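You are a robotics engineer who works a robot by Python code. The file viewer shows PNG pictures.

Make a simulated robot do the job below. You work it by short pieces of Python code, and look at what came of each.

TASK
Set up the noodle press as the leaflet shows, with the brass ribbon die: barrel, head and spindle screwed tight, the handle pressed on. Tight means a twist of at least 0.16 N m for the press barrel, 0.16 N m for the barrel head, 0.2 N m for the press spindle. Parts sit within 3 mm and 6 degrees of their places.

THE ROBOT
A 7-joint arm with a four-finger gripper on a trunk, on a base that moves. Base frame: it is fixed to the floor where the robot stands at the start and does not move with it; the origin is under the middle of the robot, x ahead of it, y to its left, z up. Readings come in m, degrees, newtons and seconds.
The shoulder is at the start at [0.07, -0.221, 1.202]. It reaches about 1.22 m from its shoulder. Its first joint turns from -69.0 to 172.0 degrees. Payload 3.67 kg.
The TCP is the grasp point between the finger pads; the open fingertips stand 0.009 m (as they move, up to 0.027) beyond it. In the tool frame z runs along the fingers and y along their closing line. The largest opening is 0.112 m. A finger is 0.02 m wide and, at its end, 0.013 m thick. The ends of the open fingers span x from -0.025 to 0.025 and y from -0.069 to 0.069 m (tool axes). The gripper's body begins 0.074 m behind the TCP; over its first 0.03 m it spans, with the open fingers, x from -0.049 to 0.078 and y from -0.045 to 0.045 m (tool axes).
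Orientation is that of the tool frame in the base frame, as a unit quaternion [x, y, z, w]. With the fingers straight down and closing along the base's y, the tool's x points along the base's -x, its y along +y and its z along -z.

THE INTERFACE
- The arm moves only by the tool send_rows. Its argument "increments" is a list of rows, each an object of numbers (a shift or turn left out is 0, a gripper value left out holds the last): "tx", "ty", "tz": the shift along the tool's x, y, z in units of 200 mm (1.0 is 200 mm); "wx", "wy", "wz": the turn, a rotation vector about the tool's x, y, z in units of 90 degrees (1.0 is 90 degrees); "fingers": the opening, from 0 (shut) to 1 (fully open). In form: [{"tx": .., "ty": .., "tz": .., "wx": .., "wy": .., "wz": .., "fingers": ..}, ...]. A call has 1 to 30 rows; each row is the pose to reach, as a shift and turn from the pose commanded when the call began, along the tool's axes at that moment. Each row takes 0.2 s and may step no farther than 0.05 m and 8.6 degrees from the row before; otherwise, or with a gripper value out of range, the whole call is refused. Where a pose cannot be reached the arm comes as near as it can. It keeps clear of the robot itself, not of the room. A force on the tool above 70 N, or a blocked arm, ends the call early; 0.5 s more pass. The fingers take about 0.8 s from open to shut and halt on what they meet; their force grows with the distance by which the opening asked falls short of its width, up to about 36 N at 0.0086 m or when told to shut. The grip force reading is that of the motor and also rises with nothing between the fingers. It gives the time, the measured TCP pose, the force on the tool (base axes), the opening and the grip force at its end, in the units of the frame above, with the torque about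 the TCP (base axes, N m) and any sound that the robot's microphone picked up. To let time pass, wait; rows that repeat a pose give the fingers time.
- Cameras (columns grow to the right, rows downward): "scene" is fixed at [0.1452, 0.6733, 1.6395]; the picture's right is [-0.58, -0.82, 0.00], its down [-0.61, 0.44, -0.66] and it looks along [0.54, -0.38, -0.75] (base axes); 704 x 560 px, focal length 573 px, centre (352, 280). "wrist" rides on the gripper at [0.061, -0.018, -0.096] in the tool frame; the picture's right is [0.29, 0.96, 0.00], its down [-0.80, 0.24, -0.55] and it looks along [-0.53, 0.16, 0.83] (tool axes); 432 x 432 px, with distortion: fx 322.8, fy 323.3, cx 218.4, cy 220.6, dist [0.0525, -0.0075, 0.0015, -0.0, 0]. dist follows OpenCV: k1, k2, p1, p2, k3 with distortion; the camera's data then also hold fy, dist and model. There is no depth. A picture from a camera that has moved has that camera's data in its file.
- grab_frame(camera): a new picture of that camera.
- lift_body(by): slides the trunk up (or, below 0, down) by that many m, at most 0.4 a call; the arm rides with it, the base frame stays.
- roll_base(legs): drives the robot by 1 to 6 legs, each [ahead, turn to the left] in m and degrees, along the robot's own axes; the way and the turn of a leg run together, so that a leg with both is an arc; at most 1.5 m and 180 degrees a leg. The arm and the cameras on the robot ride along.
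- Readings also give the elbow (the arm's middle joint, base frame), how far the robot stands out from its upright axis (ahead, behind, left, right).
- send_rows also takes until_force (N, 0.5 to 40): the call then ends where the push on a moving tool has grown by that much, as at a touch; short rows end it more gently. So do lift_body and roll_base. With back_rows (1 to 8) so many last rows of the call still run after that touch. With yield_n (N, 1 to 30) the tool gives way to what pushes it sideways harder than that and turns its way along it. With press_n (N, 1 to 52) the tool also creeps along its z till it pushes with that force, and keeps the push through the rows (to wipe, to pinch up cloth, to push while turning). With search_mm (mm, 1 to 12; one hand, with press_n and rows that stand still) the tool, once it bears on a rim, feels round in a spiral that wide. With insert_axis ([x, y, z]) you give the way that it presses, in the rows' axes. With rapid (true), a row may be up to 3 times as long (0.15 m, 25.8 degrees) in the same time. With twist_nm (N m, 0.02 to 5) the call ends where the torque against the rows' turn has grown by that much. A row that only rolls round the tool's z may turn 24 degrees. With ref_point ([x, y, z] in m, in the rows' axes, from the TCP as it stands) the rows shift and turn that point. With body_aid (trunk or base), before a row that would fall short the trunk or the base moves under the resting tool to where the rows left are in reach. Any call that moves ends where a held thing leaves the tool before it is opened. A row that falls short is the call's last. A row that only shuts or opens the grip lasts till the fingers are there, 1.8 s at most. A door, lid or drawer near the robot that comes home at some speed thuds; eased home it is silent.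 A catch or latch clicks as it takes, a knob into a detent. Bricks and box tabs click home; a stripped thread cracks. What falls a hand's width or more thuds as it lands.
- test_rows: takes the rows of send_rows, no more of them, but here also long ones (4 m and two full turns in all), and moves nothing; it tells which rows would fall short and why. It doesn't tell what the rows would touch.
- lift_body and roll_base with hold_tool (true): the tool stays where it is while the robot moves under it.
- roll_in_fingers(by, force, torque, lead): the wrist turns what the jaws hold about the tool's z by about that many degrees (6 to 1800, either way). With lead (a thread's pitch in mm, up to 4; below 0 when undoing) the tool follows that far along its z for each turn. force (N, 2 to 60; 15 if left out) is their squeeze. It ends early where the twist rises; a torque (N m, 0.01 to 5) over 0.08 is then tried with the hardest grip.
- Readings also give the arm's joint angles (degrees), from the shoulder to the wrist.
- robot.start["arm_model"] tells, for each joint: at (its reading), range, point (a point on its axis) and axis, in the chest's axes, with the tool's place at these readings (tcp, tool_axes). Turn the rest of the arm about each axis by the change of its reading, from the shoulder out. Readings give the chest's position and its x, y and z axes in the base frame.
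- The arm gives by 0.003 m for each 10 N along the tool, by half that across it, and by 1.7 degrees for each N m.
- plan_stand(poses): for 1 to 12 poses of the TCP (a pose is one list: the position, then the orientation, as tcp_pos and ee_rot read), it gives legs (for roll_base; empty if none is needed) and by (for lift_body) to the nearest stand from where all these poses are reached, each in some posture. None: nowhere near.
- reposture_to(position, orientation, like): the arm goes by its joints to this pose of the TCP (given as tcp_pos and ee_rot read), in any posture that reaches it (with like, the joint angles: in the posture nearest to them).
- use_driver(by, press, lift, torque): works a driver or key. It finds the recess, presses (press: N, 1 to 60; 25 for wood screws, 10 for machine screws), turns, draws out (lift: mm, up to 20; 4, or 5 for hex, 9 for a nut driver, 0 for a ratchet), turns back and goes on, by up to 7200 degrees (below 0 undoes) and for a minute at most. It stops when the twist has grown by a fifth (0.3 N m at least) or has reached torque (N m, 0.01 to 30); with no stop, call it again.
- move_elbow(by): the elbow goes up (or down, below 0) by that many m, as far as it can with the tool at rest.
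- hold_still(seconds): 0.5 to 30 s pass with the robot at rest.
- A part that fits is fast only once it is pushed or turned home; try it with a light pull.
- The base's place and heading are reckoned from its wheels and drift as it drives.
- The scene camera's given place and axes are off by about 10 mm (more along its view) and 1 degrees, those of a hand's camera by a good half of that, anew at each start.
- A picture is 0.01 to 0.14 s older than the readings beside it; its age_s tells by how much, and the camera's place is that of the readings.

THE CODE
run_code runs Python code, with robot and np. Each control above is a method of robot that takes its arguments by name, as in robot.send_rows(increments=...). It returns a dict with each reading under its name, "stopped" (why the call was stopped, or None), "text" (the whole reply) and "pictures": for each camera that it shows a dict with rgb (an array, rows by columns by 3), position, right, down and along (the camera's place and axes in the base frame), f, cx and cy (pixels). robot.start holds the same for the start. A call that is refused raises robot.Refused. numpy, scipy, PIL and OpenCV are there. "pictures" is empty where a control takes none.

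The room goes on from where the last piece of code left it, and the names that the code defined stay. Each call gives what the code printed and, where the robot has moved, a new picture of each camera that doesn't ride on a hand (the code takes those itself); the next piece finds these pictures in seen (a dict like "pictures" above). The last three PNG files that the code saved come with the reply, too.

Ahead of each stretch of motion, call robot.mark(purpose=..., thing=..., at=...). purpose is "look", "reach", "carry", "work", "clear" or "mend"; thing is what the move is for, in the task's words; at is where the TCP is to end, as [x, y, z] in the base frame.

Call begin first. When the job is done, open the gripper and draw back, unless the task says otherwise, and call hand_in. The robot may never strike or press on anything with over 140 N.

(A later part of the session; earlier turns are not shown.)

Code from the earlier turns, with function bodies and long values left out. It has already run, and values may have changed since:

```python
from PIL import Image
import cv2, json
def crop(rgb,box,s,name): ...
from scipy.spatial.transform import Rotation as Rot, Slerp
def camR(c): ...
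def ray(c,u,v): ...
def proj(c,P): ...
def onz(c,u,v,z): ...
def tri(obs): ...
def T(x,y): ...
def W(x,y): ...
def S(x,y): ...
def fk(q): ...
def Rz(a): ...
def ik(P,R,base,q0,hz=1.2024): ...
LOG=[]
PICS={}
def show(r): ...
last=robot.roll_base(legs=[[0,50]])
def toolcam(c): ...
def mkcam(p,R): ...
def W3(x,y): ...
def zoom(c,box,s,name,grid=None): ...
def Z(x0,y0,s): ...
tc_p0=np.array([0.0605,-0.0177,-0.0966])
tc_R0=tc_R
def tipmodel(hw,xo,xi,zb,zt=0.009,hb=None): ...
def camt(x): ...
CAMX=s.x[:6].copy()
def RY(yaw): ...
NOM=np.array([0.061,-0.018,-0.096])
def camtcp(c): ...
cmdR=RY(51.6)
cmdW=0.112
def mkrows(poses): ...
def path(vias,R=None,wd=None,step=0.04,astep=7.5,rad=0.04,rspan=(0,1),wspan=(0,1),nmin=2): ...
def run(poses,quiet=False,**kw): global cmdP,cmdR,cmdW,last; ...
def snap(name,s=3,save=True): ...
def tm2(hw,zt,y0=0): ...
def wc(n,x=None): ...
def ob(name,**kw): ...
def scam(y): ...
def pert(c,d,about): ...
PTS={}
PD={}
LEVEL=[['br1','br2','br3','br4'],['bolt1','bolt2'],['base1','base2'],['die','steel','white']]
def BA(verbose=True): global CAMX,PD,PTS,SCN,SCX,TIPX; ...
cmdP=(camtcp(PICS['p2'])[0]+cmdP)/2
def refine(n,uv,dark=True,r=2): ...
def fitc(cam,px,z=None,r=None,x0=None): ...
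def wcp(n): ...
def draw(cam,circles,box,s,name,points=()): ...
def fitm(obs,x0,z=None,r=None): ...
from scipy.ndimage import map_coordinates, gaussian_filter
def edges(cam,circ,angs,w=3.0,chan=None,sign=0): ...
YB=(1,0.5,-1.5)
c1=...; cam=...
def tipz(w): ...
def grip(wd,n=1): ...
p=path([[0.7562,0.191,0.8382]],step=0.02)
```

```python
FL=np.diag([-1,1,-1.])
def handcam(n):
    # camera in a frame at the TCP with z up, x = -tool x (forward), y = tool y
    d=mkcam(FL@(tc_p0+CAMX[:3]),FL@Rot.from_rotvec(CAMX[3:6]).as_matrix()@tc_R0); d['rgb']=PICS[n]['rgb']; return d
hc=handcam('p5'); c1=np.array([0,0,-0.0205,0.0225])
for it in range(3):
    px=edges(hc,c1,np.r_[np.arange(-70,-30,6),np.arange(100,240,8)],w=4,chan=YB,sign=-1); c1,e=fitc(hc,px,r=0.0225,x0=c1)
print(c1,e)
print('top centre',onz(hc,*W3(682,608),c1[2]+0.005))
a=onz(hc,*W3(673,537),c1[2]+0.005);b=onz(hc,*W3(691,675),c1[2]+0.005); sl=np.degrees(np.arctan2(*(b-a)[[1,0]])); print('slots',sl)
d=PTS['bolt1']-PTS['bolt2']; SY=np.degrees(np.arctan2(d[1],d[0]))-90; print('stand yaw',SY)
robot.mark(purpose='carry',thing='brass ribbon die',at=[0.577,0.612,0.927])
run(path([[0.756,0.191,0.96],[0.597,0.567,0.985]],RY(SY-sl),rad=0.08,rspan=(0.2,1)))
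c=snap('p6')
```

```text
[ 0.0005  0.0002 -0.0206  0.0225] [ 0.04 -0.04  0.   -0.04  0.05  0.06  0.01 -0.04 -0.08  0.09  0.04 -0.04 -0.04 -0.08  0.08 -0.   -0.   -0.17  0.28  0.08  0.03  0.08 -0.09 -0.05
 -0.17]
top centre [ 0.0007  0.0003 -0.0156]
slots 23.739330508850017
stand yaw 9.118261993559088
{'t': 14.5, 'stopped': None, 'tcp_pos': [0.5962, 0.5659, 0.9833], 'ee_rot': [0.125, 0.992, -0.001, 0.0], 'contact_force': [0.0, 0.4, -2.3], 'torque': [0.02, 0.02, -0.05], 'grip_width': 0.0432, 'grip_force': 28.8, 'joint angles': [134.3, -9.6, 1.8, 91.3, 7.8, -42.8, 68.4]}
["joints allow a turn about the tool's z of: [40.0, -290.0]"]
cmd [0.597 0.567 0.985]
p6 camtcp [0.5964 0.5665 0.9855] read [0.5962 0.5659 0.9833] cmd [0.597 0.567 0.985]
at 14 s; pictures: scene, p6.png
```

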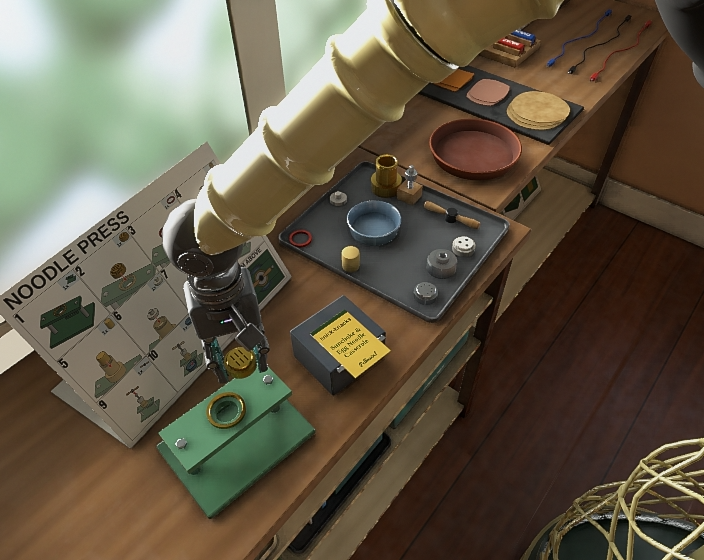

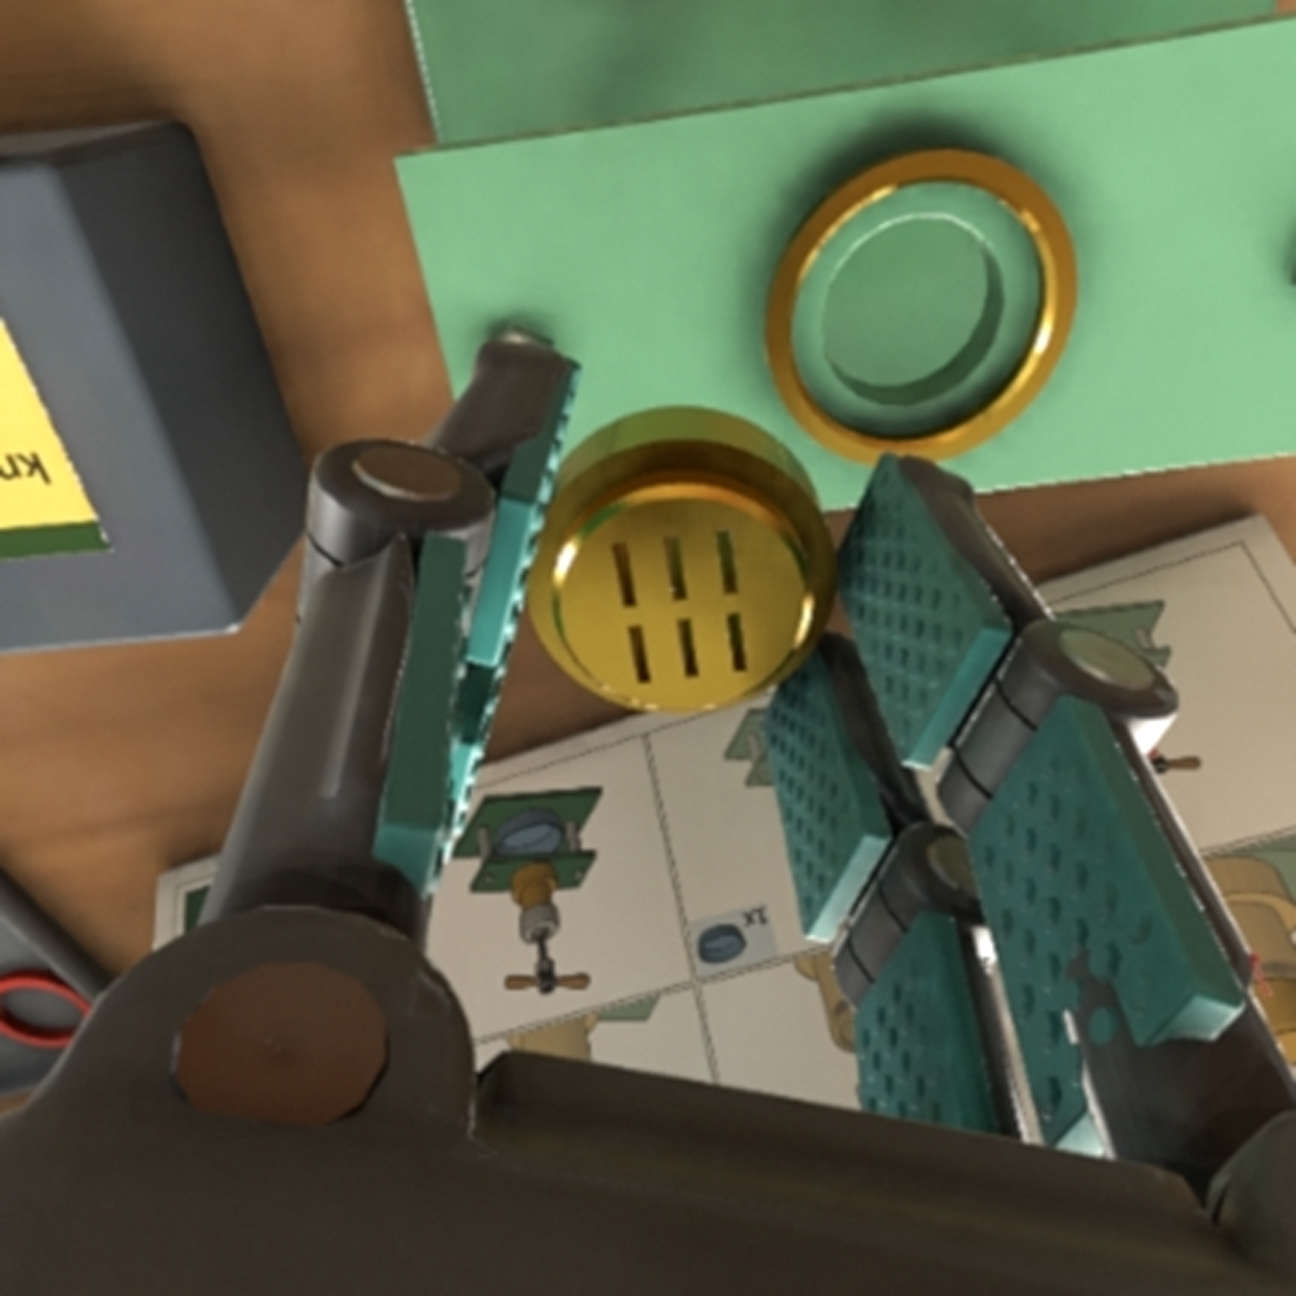

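```python
def camtcp_raw(c):
    Rt=Rot.from_matrix(camR(c)@tc_R0.T).as_matrix(); return np.array(c['position'])-Rt@NOM,Rt
def camtcp(c):
    P,Rt=camtcp_raw(c); P=P-[0,0,0.001]
    if 'cmdP' in c and not c.get('loaded'): P=0.35*P+0.35*c['tcp']+0.3*c['cmdP']
    else: P=0.5*P+0.5*c['tcp']
    return P,Rt
PICS['p2']['cmdP']=np.array([0.6632,0.2062,0.9755])
cam=wcp('p6'); c1=np.array([0.577,0.612,0.898,0.029])
px=[W3(*p) for p in [(766,335),(800,235),(880,163),(960,150),(1040,190),(1078,280),(1050,375),(980,440),(870,455),(790,405)]]
c1,e=fitc(cam,px,z=0.898)
RG=(1,-1,0)
for it in range(3):
    px=edges(cam,c1,np.r_[np.arange(5,325,10)],w=3,chan=RG,sign=-1); c1,e=fitc(cam,px,z=0.898)
print(c1,e)
COLPX={'p6':px}
ob('collar',p6=tuple(proj(cam,c1[:3])[0])); ob('br2',p6=W3(395,158)); ob('n3',p6=W3(100,521)); ob('boxc',p6=W3(237,631)); ob('ring',p6=W3(42,1011)); ob('leafR',p6=W3(160,873))
ob('leafL',p6=W3(1260,514),p1=W3(698,992),sc=(131.0,446.5))
ob('dieB',p4=W3(678,502),p5=W3(682,608)); LEVEL[3].append('dieB')
BA()
```

```text
[0.5756 0.6116 0.898  0.0286] [-1.18  0.15  0.15  0.29  0.22  0.14  0.14  0.13  0.07  0.01 -0.04  0.   -0.04 -0.09 -0.13 -0.   -0.09 -0.05 -0.24 -0.05 -0.06  0.05 -0.    0.44
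  0.11  0.    0.12  0.12 -0.11 -0.05  0.01]
cost 25.3 cam [ 3.934  -5.5131 -4.5418] [-0.3318 -0.2423  0.2501] sd [0.7997 0.5999 1.4052] 
scene [-10.7766   3.0224   3.267 ] [ 0.4043 -0.3911  1.8586] tip [ 24.7692   5.2128 -34.8291  57.4518  55.7145   9.0627]
p0 [ 1.3 17.2  0.2] [ 0.03 -0.01  0.55]
p1 [-0.2  0.   0.1] [ 0.03 -0.    0.  ]
p2 [ 0.3  0.2 -0.1] [-0.01 -0.01  0.05]
p3 [-0.2 -0.4  0.1] [-0.01  0.   -0.02]
p4 [0.1 0.  0.1] [ 0. -0. -0.]
p5 [-0.1 -0.  -0.1] [-0.  0. -0.]
p6 [ 0.1  0.1 -0.2] [ 0.    0.02 -0.04]
die [0.6997 0.222  0.823 ] [1.  0.8 2.1] {'sc': 0.3, 'p2': 0.2}
steel [0.6406 0.1856 0.823 ] [0.9 0.8 2.1] {'sc': 0.4, 'p2': 0.2}
head [0.679  0.1162 0.8417] [1.3 1.1 3.5] {'sc': 0.2, 'p2': 0.1}
dough [0.783  0.2607 0.8445] [1.3 0.9 1.9] {'sc': 0.3, 'p2': 0.3, 'p3': 0.1}
ring [0.9056 0.3054 0.8081] [1.5 1.1 2. ] {'sc': 0.2, 'p2': 0.1, 'p6': 0.3}
base2 [0.5189 0.502  0.8096] [1.1 1.  2.1] {'sc': 0.3, 'p1': 0.4}
base1 [0.4877 0.6956 0.8097] [1.4 1.5 2.1] {'sc': 0.2, 'p1': 0.4}
br1 [0.5238 0.6937 0.895 ] [1.2 1.4 1.7] {'sc': 0.4, 'p1': 0.5}
br2 [0.5524 0.5165 0.8951] [0.8 0.7 1.6] {'sc': 0.2, 'p1': 0.3, 'p6': 0.1}
br3 [0.6272 0.5289 0.895 ] [1.  0.9 1.7] {'sc': 0.3, 'p1': 0.4}
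br4 [0.598  0.7065 0.8951] [1.2 1.5 1.7] {'sc': 0.2, 'p1': 0.4}
bolt1 [0.5639 0.6857 0.8985] [1.2 1.4 1.8] {'sc': 0.0, 'p1': 0.1}
bolt2 [0.5879 0.5373 0.8985] [1.  0.9 1.8] {'sc': 0.1, 'p1': 0.1}
collar [0.5755 0.6112 0.8994] [0.9 0.9 1.9] {'sc': 0.2, 'p1': 0.4, 'p6': 0.1}
hub [0.777  0.0109 0.8279] [1.9 2.1 2.7] {'sc': 0.3, 'p0': 0.3}
spindle [0.8841 0.0406 0.8897] [2.5 2.3 2.7] {'sc': 0.2, 'p0': 0.2}
barreltop [0.9384 0.064  0.8815] [3.1 2.5 2.9] {'sc': 0.2, 'p0': 0.2}
white [0.6965 0.0452 0.823 ] [1.6 2.  2.1] {'sc': 0.3, 'p0': 0.3}
piston [0.9629 0.1754 0.8276] [3.6 2.5 3.2] {'sc': 0.2, 'p0': 0.2}
leafR [0.8265 0.3719 0.8025] [1.1 1.1 1.8] {'sc': 1.1, 'p2': 0.7, 'p3': 0.1, 'p6': 0.3}
n1 [0.5394 0.3438 0.8758] [0.9 0.9 2.4] {'sc': 0.3, 'p1': 0.2}
n2 [0.529  0.4188 0.8739] [0.9 0.9 2. ] {'sc': 0.2, 'p1': 0.2}
n3 [0.6346 0.4336 0.8738] [0.9 0.8 1.7] {'sc': 0.4, 'p1': 0.4, 'p6': 0.4}
n4 [0.6438 0.3584 0.8761] [1.3 0.9 2.5] {'sc': 0.1, 'p1': 0.0}
boxc [0.6652 0.4581 0.8716] [1.  0.8 1.7] {'sc': 0.3, 'p1': 0.3, 'p6': 0.3}
sh0 [0.6455 0.1761 0.823 ] [0.8 0.7 2.1] {'p2': 1.2, 'p3': 0.6}
sh1 [0.6514 0.1814 0.823 ] [0.8 0.7 2.1] {'p2': 0.8, 'p3': 0.4}
sh2 [0.6518 0.1899 0.823 ] [0.8 0.7 2.1] {'p2': 0.4, 'p3': 0.2}
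sh3 [0.6462 0.196  0.823 ] [0.8 0.7 2.1] {'p2': 0.2, 'p3': 0.1}
sh4 [0.6378 0.1959 0.823 ] [0.8 0.7 2.1] {'p2': 0.3, 'p3': 0.2}
leafG [0.8282 0.3893 0.8114] [4.6 5.  5.1] {'p2': 0.2, 'p3': 0.2}
leafL [0.6549 0.7538 0.8045] [1.4 2.1 2.5] {'p6': 0.3, 'p1': 0.5, 'sc': 0.3}
dieB [0.7575 0.1907 0.823 ] [1.2 0.5 2.1] {'p4': 0.1, 'p5': 0.1}
at 14 s; pictures: none, as the robot has not moved
```

```python
AX=np.array([0.5755,0.6112])
def over(xy,z,off=(0,0),R=None):
    R=cmdR if R is None else R
    o=R@FL@np.array([off[0],off[1],0]); return np.array([xy[0]-o[0],xy[1]-o[1],z])
t=over(AX,0.938,(0.0005,0.0002))
run(path([t+[0,0,0.03],t],step=0.025,rad=0.03))
c=snap('p7')
cam=wcp('p7'); c1=np.array([*AX,0.899,0.0286])
for it in range(3):
    px=edges(cam,c1,np.r_[np.arange(115,235,8)],w=3,chan=RG,sign=-1); c1,e=fitc(cam,px,z=0.899,r=0.0285,x0=c1)
print(c1,e,camtcp(c)[0])
draw(cam,[c1,(*c1[:3],0.0235)],np.array([150,80,310,260]),6,'a.png')
```

```text
{'t': 15.9, 'stopped': None, 'tcp_pos': [0.5745, 0.6105, 0.9366], 'ee_rot': [0.125, 0.992, -0.001, 0.0], 'contact_force': [-0.2, 0.7, -1.7], 'torque': [-0.02, 0.02, -0.02], 'grip_width': 0.0432, 'grip_force': 28.3, 'joint angles': [128.7, -12.8, 2.4, 86.1, 9.0, -42.1, 70.8]}
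["joints allow a turn about the tool's z of: [40.0, -290.0]"]
cmd [0.575  0.6111 0.938 ]
p7 camtcp [0.5746 0.6107 0.9369] read [0.5745 0.6105 0.9366] cmd [0.575  0.6111 0.938 ]
[0.5758 0.6108 0.899  0.0285] [ 0.02 -0.03  0.05  0.01  0.05 -0.17  0.04 -0.05  0.2  -0.05 -0.23  0.24 -0.06] [0.5746 0.6107 0.9369]
at 16 s; pictures: scene, p7.png, a.png
```

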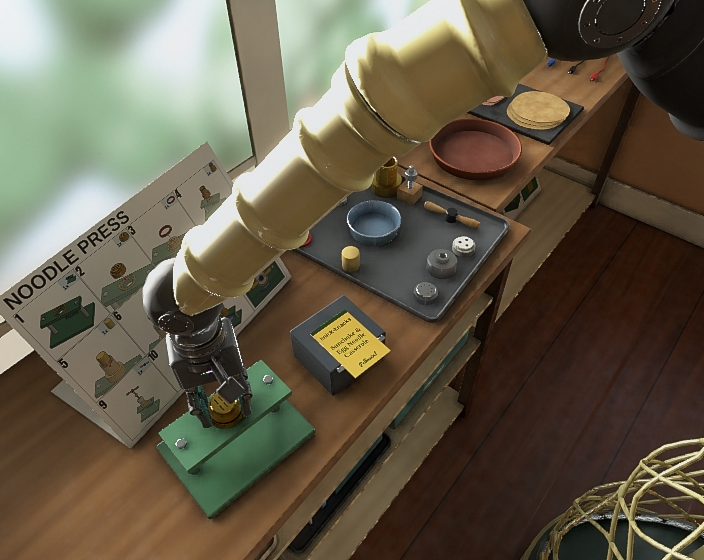

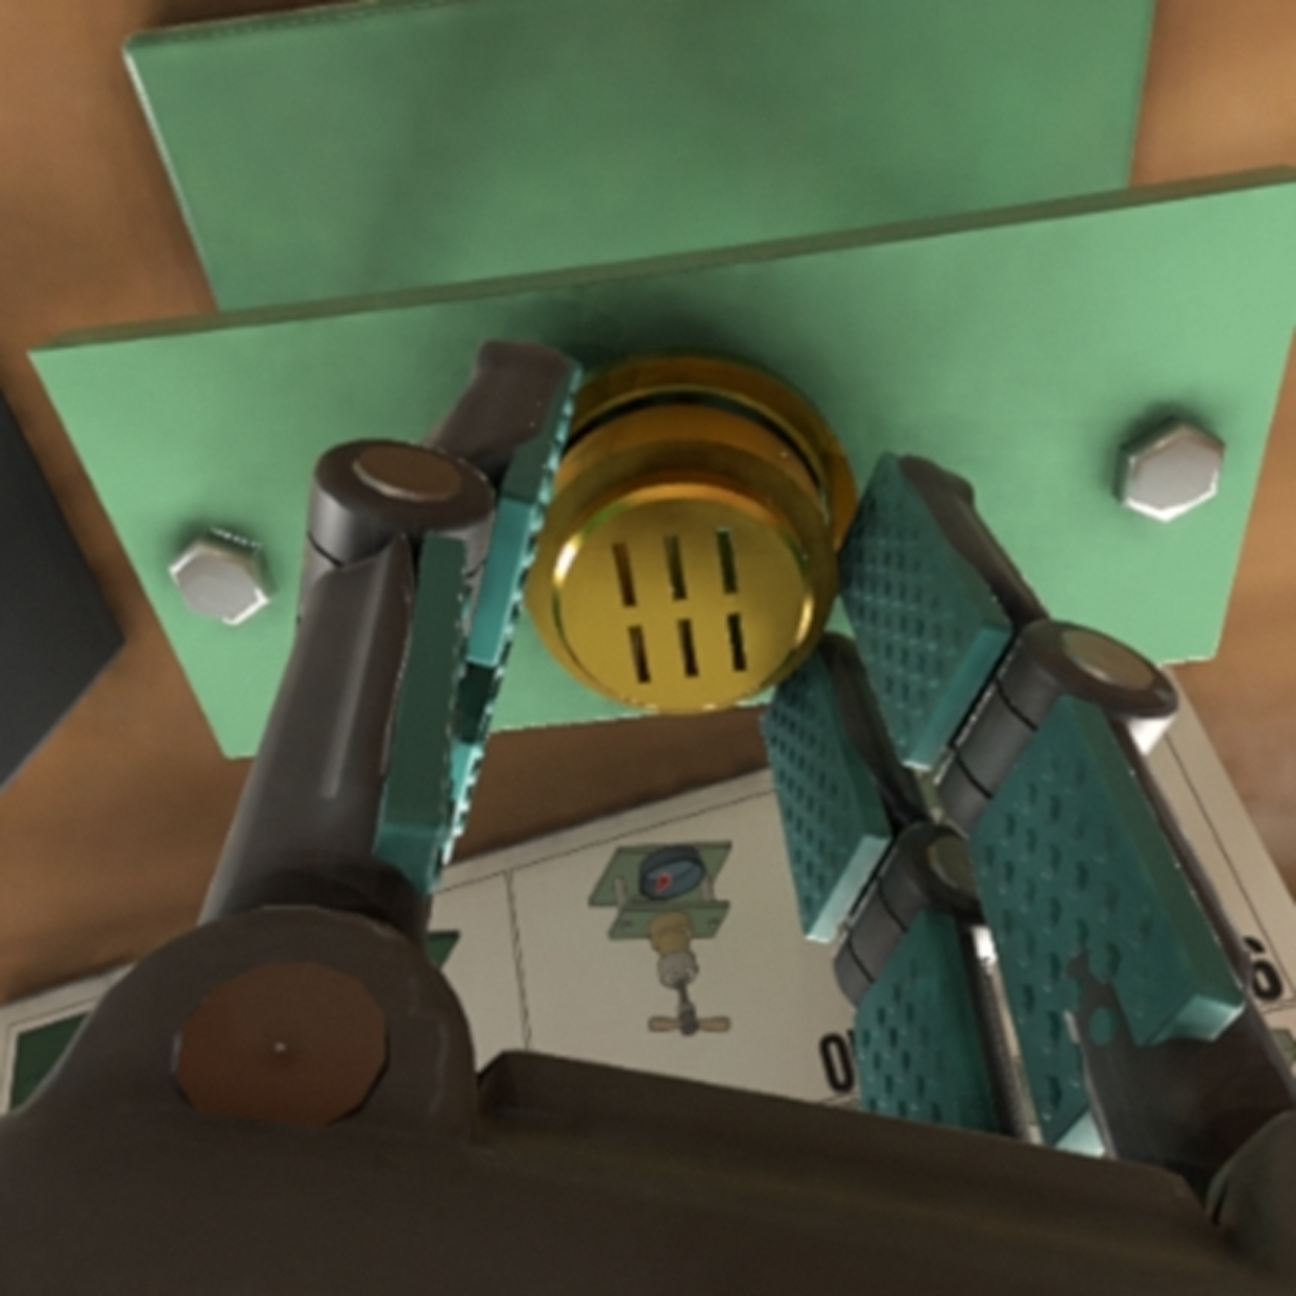

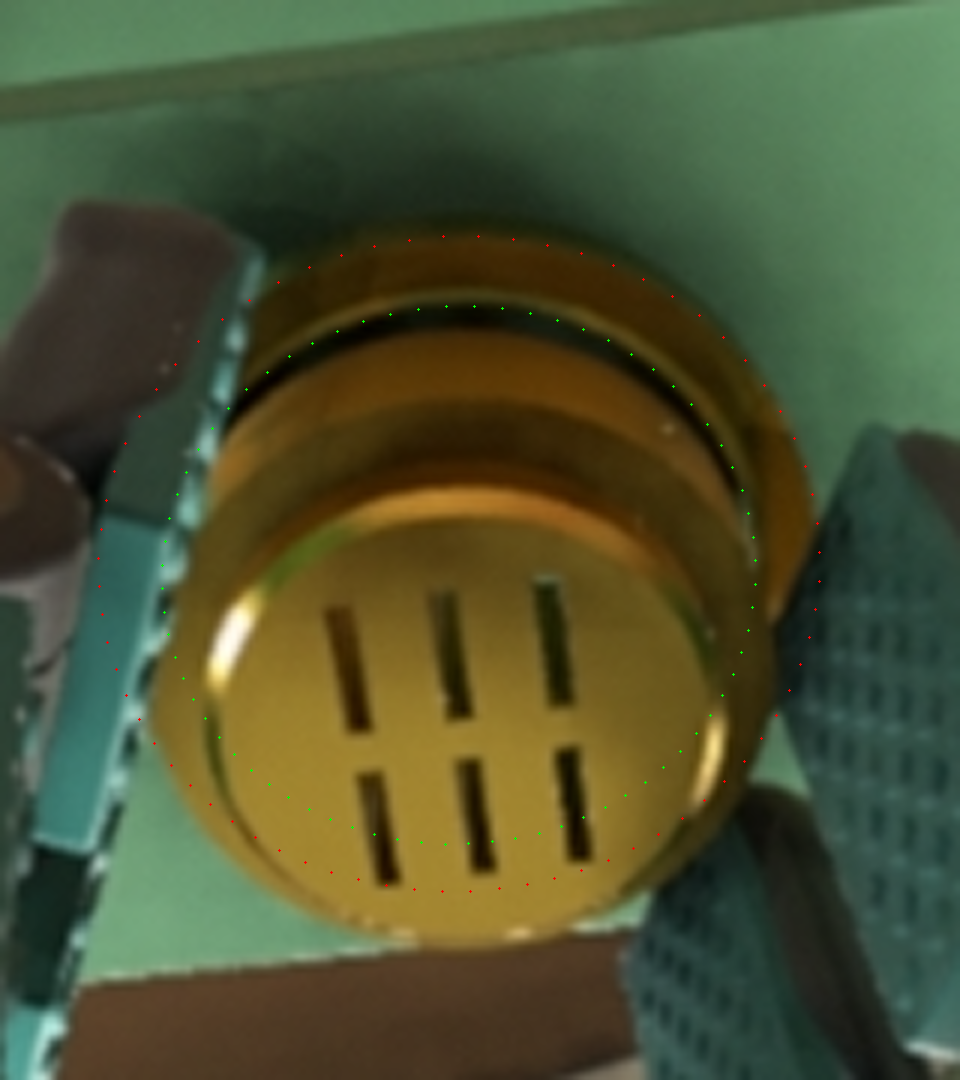

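```python
ob('bolt2',p7=W3(219,585)); ob('bolt1',p7=W3(1173,478)); ob('br2',p7=W3(28,353)); ob('br3',p7=W3(227,758)); ob('br4',p7=W3(1216,658)); ob('base2',p7=W3(130,50))
BA(False); print(PTS['bolt1'],PTS['bolt2'],(PTS['bolt1']+PTS['bolt2'])/2,PTS['collar'],PD['p7']*1000)
cam=wcp('p7'); c1,e=fitc(cam,px,z=PTS['collar'][2],r=0.0285,x0=c1); print(c1)
dieP=camtcp(c)[0]+PD['p7'][:3]+cmdR@FL@np.array([0.0005,0.0002,0]); d=c1[:2]-dieP[:2]; print(d)
d=np.clip(d,-0.001,0.001)
p0_=cmdP.copy()
run([(p0_+[d[0],d[1],-dz],cmdR,None) for dz in (0.003,0.006,0.008,0.010,0.012,0.014)],until_force=5)
c=snap('p8')
```

```text
cost 26.9 cam [ 3.7682 -5.3124 -4.435 ] [-0.2643 -0.2097  0.2551] sd [0.8031 0.5693 1.4158] 
scene [-11.0471   2.5136   1.9154] [ 0.4098 -0.4406  1.8613] tip [ 24.7198   5.1997 -34.7238  57.4015  55.6173   9.0582]
[0.5636 0.6853 0.8986] [0.5875 0.5367 0.8986] [0.5755 0.611  0.8986] [0.5755 0.611  0.8992] [ 0.2096  0.1612  0.0812 -0.3257  0.3952  0.1804]
[0.5761 0.611  0.8992 0.0285]
[0.0007 0.    ]
{'t': 16.9, 'stopped': "stopped in row 3: the force on the tool changed by as much as was asked; the commanded pose now lies on the row's line, as far along as the tool got", 'tcp_pos': [0.5758, 0.6092, 0.9354], 'ee_rot': [0.125, 0.992, -0.001, 0.0], 'contact_force': [-1.1, 0.7, -1.1], 'torque': [0.0, 0.03, -0.03], 'grip_width': 0.0432, 'grip_force': 28.3, 'joint angles': [128.5, -12.7, 2.3, 86.0, 9.1, -42.0, 70.7]}
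["joints allow a turn about the tool's z of: [40.0, -290.0]", "stopped in row 3: the force on the tool changed by as much as was asked; the commanded pose now lies on the row's line, as far along as the tool got"]
cmd [0.5758 0.6092 0.9354]
p8 camtcp [0.5755 0.6099 0.9351] read [0.5758 0.6092 0.9354] cmd [0.5758 0.6092 0.9354]
at 17 s; pictures: scene, p8.png
```

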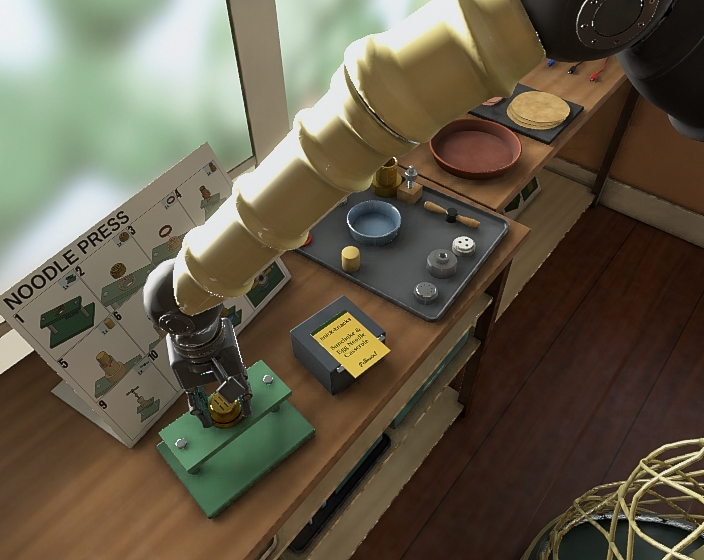

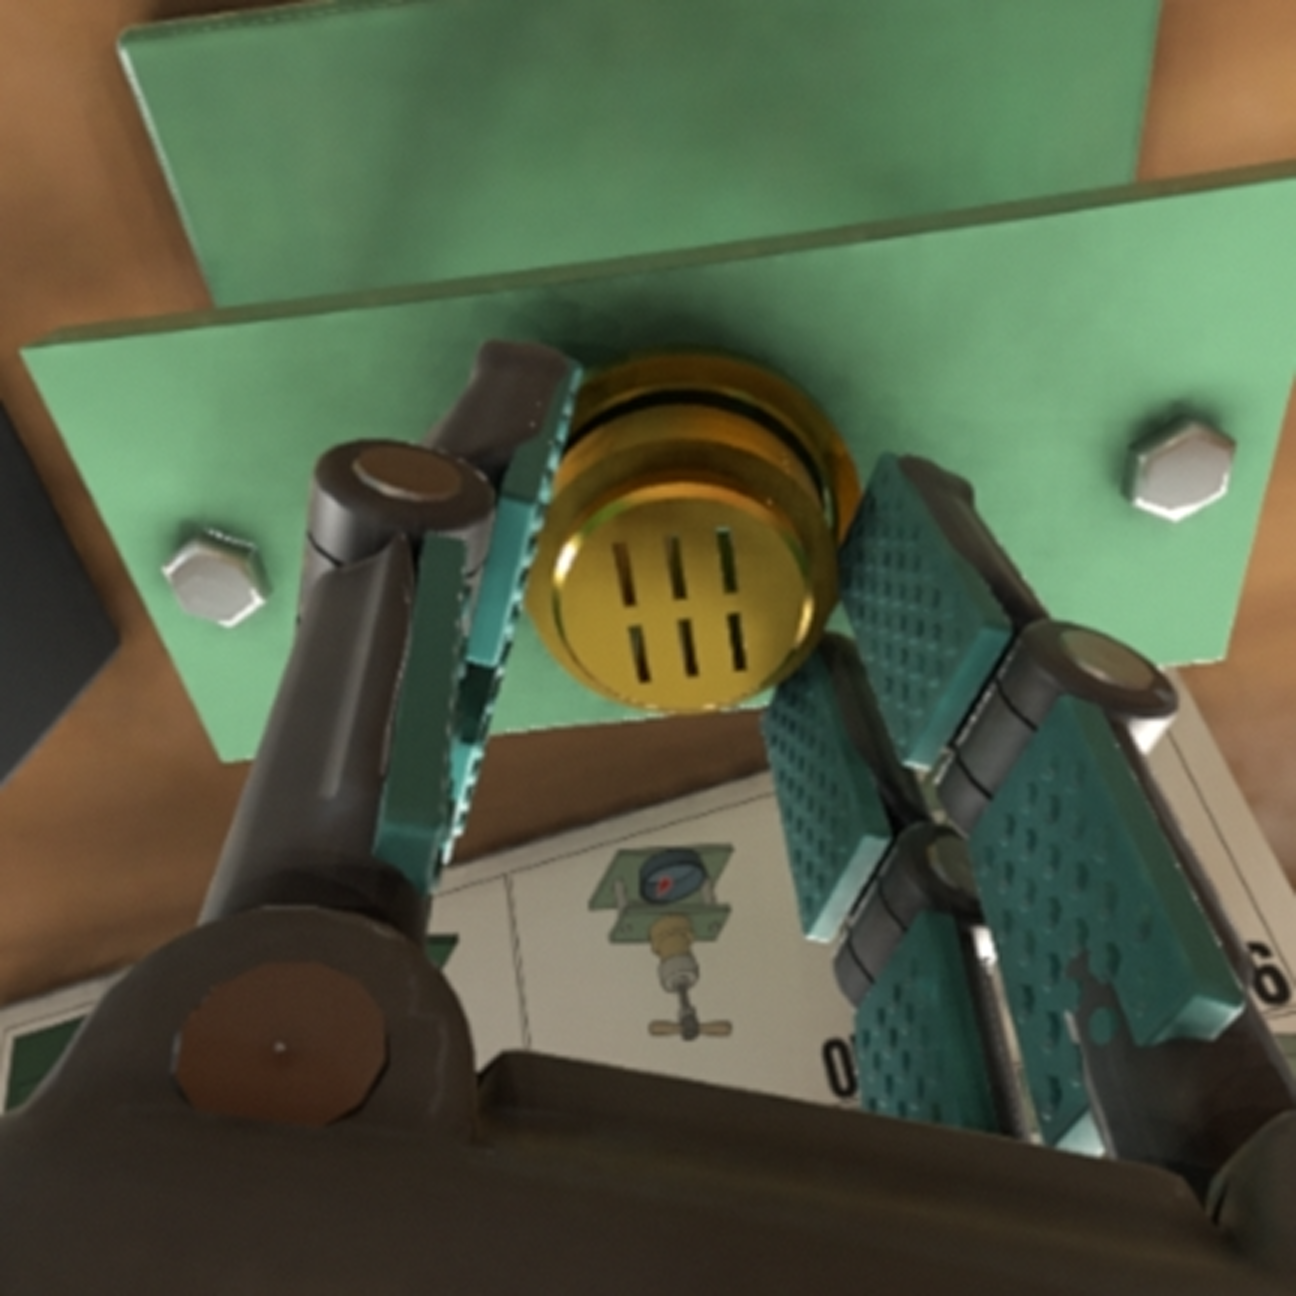

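```python
hc=handcam('p8'); ob('bolt2',p8=W3(213,587)); ob('bolt1',p8=W3(1184,478)); ob('br2',p8=W3(20,350)); ob('br3',p8=W3(222,761)); ob('br4',p8=W3(1226,659)); ob('base2',p8=W3(123,43))
PICS['p8']['loaded']=True
BA(False); hc=handcam('p8')
P8=camtcp(PICS['p8'])[0]+PD['p8'][:3]; print(P8, FL@cmdR.T@(PTS['collar']-P8), FL@cmdR.T@((PTS['bolt1']+PTS['bolt2'])/2-P8))
c1=np.array([0,0,-0.0205,0.0225]); h6=handcam('p6')
for it in range(3):
    px=edges(h6,c1,np.r_[np.arange(-60,-20,6),np.arange(20,60,6),np.arange(130,230,8)],w=3,chan=YB,sign=-1); c1,e=fitc(h6,px,r=0.0225,x0=c1)
print(c1,e)
co=FL@cmdR.T@(PTS['collar']-P8)
draw(h6,[c1,(c1[0],c1[1],-0.033,0.0225),(c1[0],c1[1],-0.035,0.0225)],np.array([170,110,295,245]),9,'a.png')
draw(hc,[c1,(c1[0],c1[1],-0.033,0.0225),(*co,0.0235),(*co,0.0285)],np.array([170,110,295,245]),9,'b.png')
cam=wcp('p6'); cc=PTS['collar']
draw(cam,[(*cc,0.0285),(*cc,0.0235),(cc[0],cc[1],0.895,0.023),(cc[0],cc[1],0.895,0.017)],np.array([245,40,370,165]),9,'c.png')
```

```text
cost 27.8 cam [ 3.7174 -5.3268 -4.3912] [-0.2701 -0.2014  0.2455] sd [0.8033 0.5669 1.4201] 
scene [-10.8116   2.2946   1.5071] [ 0.4028 -0.4365  1.8713] tip [ 24.7054   5.1963 -34.7069  57.3703  55.5933   9.057 ]
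[0.5757 0.6104 0.9349] [-0.0004  0.0004 -0.0355] [-0.0004  0.0004 -0.036 ]
[-0.0018 -0.0005 -0.0178  0.0225] [-0.21 -0.25 -0.06 -0.1   0.01  0.02  0.19  0.03  0.09 -0.08  0.03 -0.08  0.4  -0.88 -0.35  0.64 -0.05 -0.1   0.52 -0.35  0.43  0.04]
at 17 s; pictures: a.png, b.png, c.png
```

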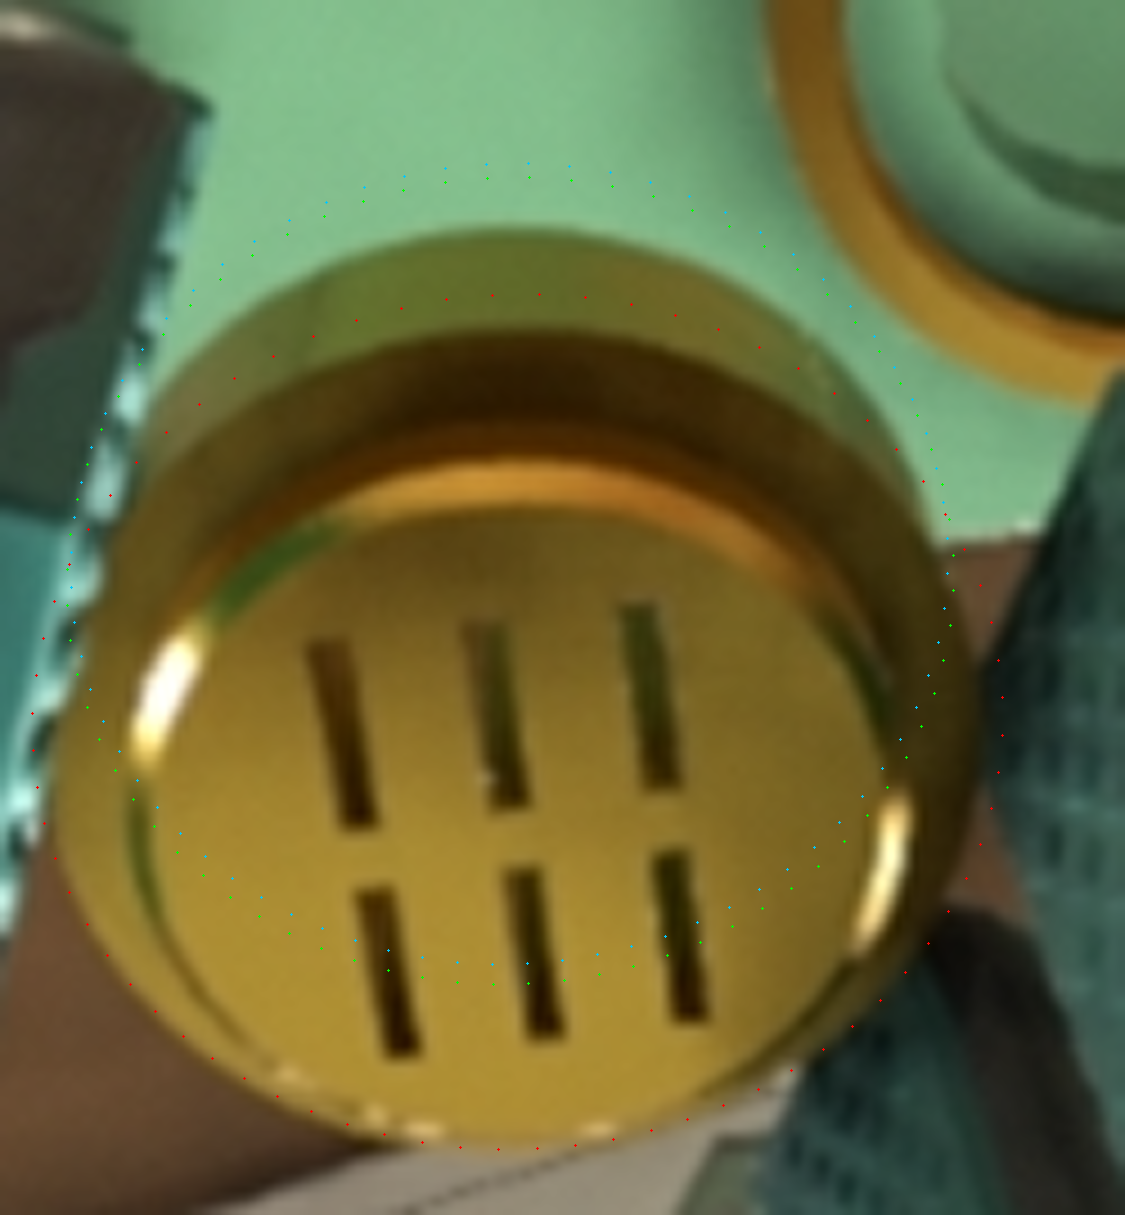

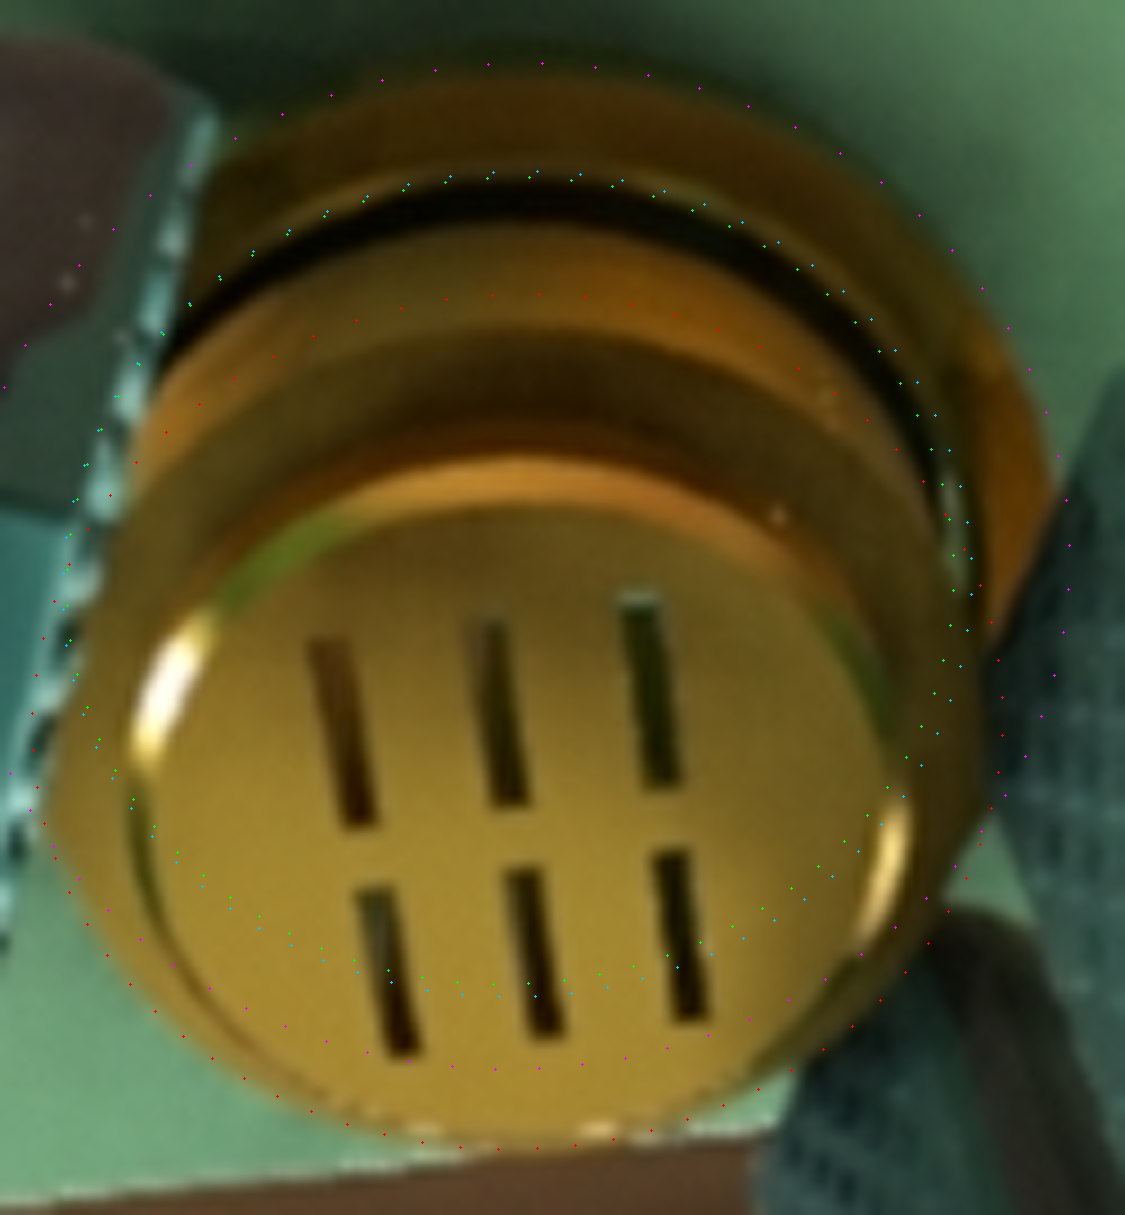

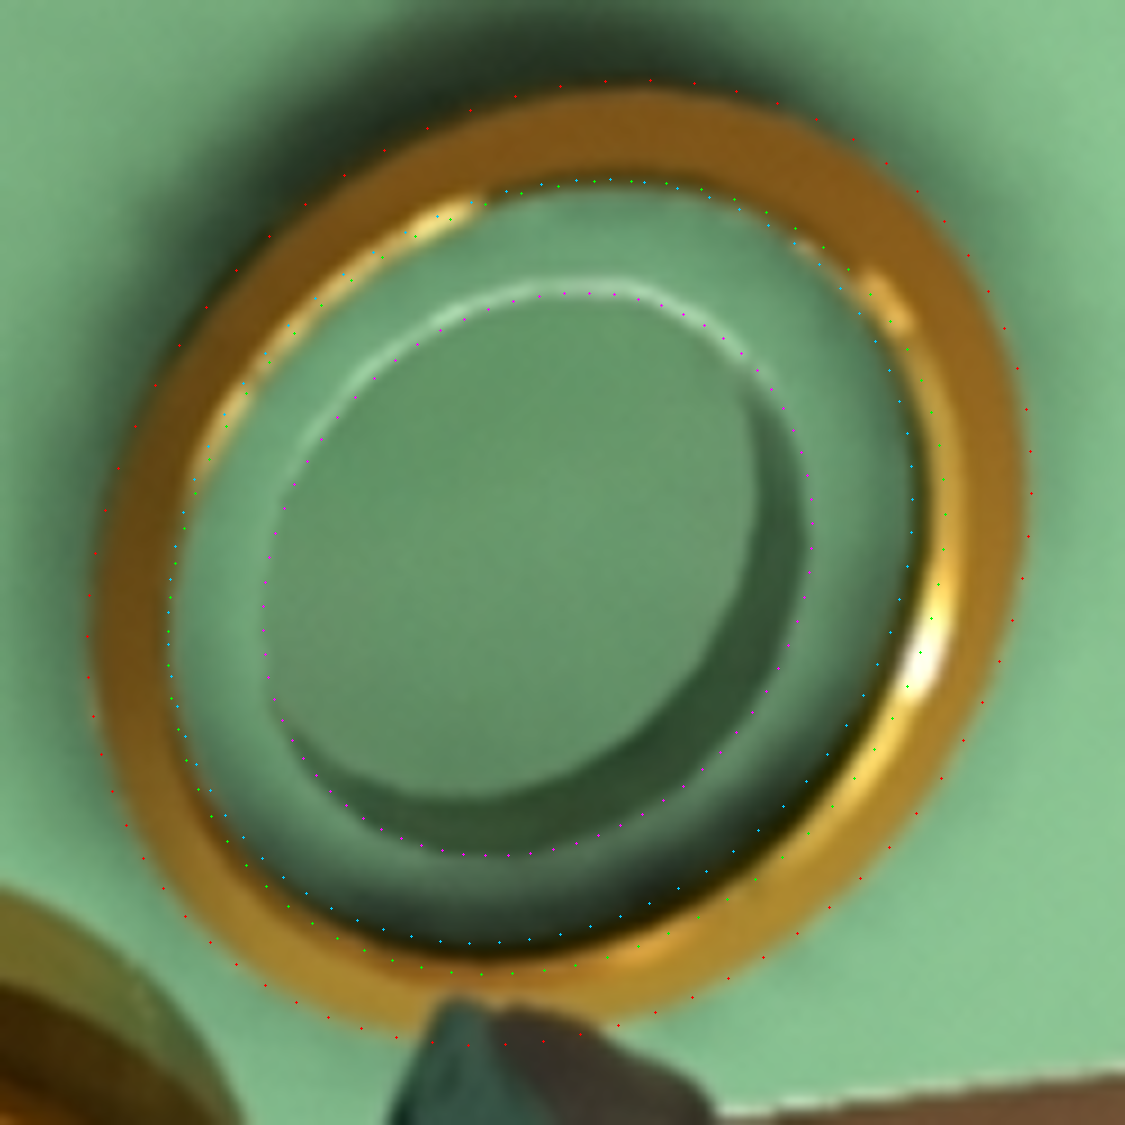

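```python
def run(poses,quiet=False,**kw):
    global last,cmdP,cmdR,cmdW
    for i in range(0,len(poses),30):
        ch=poses[i:i+30]; P0=cmdP.copy()
        last=robot.send_rows(increments=mkrows(ch),**kw)
        if last['stopped'] and "row's line" in last['stopped'] and 'twist_nm' not in kw and 'yield_n' not in kw and 'press_n' not in kw:
            m=np.array(last['tcp_pos']); pp=[P0]+[np.array(p[0]) for p in ch]; best=None
            for a,b,pr in zip(pp[:-1],pp[1:],ch):
                L2=(b-a)@(b-a); t=0 if L2<1e-12 else np.clip((m-a)@(b-a)/L2,0,1); q=a+t*(b-a); d=np.linalg.norm(q-m)
                if best is None or d<best[0]: best=(d,q,pr[1])
            cmdP,cmdR=best[1],best[2]
        elif last['stopped'] or 'yield_n' in kw:
            cmdP=np.array(last['tcp_pos']); cmdR=Rot.from_quat(last['ee_rot']).as_matrix()
        elif 'press_n' in kw:
            cmdP=np.array(last['tcp_pos']); cmdR=ch[-1][1]
        else: cmdP=np.array(ch[-1][0],float); cmdR=ch[-1][1]
        LOG.append((cmdP.copy(),last['tcp_pos'],last['contact_force'],last['joint angles']))
        if last['stopped']: break
    if not quiet: show(last); print('cmd',cmdP)
    return last
cmdP=np.array([0.5757,0.6111,0.935]); cmdR=RY(SY-sl)
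d=cmdR@FL@np.array([-0.001,0.0002,0]); p0_=cmdP.copy()
run([(p0_+d+[0,0,-dz],cmdR,None) for dz in (0.0005,0.002,0.004,0.006,0.008,0.010)],until_force=9)
c=snap('p9')
```

```text
{'t': 18.8, 'stopped': "stopped in row 6: the force on the tool changed by as much as was asked; the commanded pose now lies on the row's line, as far along as the tool got", 'tcp_pos': [0.5736, 0.6105, 0.9297], 'ee_rot': [0.125, 0.992, 0.0, 0.0], 'contact_force': [-1.2, 0.0, 1.4], 'torque': [-0.01, 0.01, 0.02], 'grip_width': 0.0432, 'grip_force': 28.1, 'joint angles': [128.1, -12.8, 2.3, 86.0, 9.1, -41.7, 70.7]}
["joints allow a turn about the tool's z of: [40.0, -290.0]", "stopped in row 6: the force on the tool changed by as much as was asked; the commanded pose now lies on the row's line, as far along as the tool got"]
cmd [0.5748 0.6115 0.9297]
p9 camtcp [0.5743 0.6108 0.93  ] read [0.5736 0.6105 0.9297] cmd [0.5748 0.6115 0.9297]
at 19 s; pictures: scene, p9.png
```

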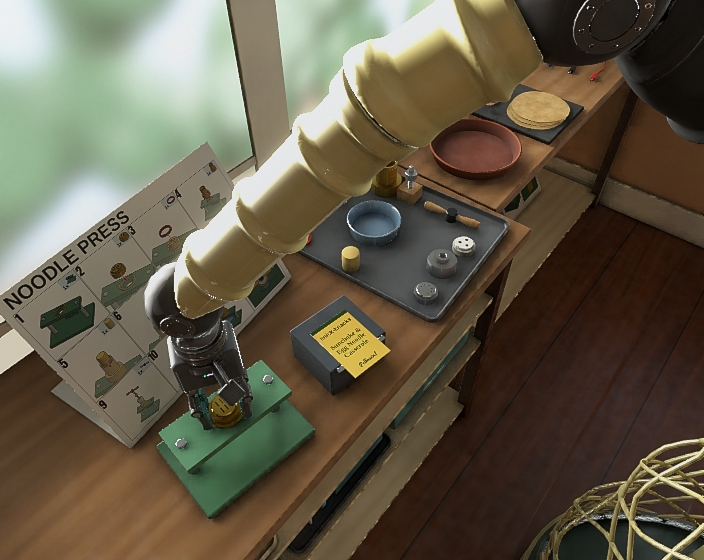

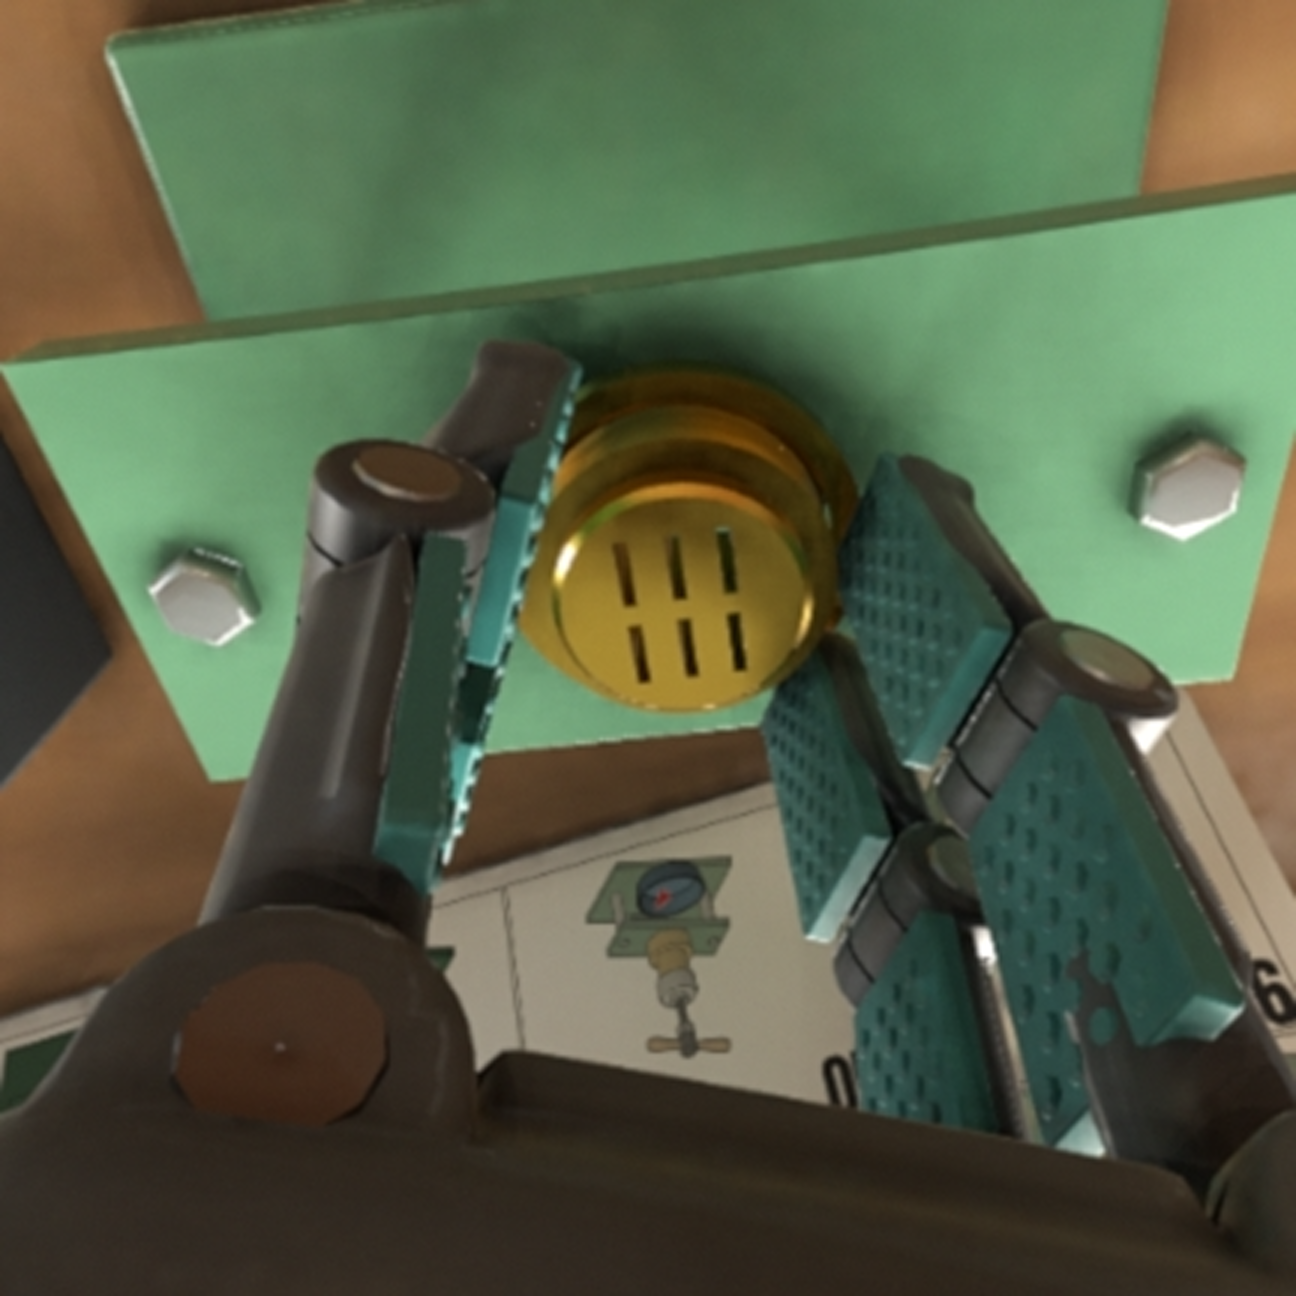

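```python
ob('bolt2',p9=W3(201,605)); ob('bolt1',p9=W3(1191,496)); ob('br3',p9=W3(211,780)); ob('br4',p9=W3(1234,679)); ob('base2',p9=W3(112,47)); ob('br2',p9=W3(1,366))
PICS['p9']['loaded']=True
BA(False); hc=handcam('p9')
P9=camtcp(PICS['p9'])[0]+PD['p9'][:3]; print(P9, FL@cmdR.T@((PTS['bolt1']+PTS['bolt2'])/2-P9),(PTS['bolt1']+PTS['bolt2'])/2)
def ortho(cam,z,cx,cy,half,name,px=900):
    g=np.linspace(-half,half,px); X,Y=np.meshgrid(g,g)
    P=np.c_[cx-Y.ravel(),cy-X.ravel(),np.full(px*px,z)]; uv=proj(cam,P).reshape(px,px,2).astype(np.float32)
    im=cv2.remap(cam['rgb'],uv[...,0],uv[...,1],cv2.INTER_CUBIC).copy()
    st=0.02 if half<0.12 else 0.05
    for x in np.arange(np.ceil((cx-half)/st)*st,cx+half,st):
        for y in np.arange(np.ceil((cy-half)/st)*st,cy+half,st):
            cv2.drawMarker(im,(int((cy-y+half)/2/half*px),int((cx-x+half)/2/half*px)),(0,255,255),cv2.MARKER_CROSS,6,1)
        cv2.putText(im,'%.2f'%x,(2,int((cx-x+half)/2/half*px)),0,0.45,(255,255,0),1)
    for y in np.arange(np.ceil((cy-half)/st)*st,cy+half,st): cv2.putText(im,'%.2f'%y,(int((cy-y+half)/2/half*px)-15,12),0,0.45,(255,255,0),1)
    Image.fromarray(im).save(name)
ortho(wcp('p2'),0.807,0.9,0.30,0.08,'a.png'); ortho(SCN,0.807,0.9,0.30,0.08,'b.png'); ortho(SCN,0.815,0.80,0.15,0.26,'c.png',1200)
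e=PTS['leafL']-PTS['leafR']; e[2]=0; e/=np.linalg.norm(e); o,d=ray(SCN,207.2,141.3); LT=o+d*((PTS['leafR']-o)@e)/(d@e); print(e,LT)
```

```text
cost 29.4 cam [ 3.6636 -5.3424 -4.3756] [-0.27   -0.1869  0.2269] sd [0.805  0.5664 1.4245] 
scene [-11.0041   1.8665   1.5298] [ 0.4206 -0.4348  1.8912] tip [ 24.693    5.1932 -34.6858  57.3623  55.5793   9.0572]
[0.5746 0.6106 0.9304] [ 0.0006  0.0002 -0.0317] [0.5753 0.6107 0.8987]
[-0.4108  0.9117  0.    ] [0.9615 0.4326 1.0624]
at 19 s; pictures: a.png, b.png, c.png
```

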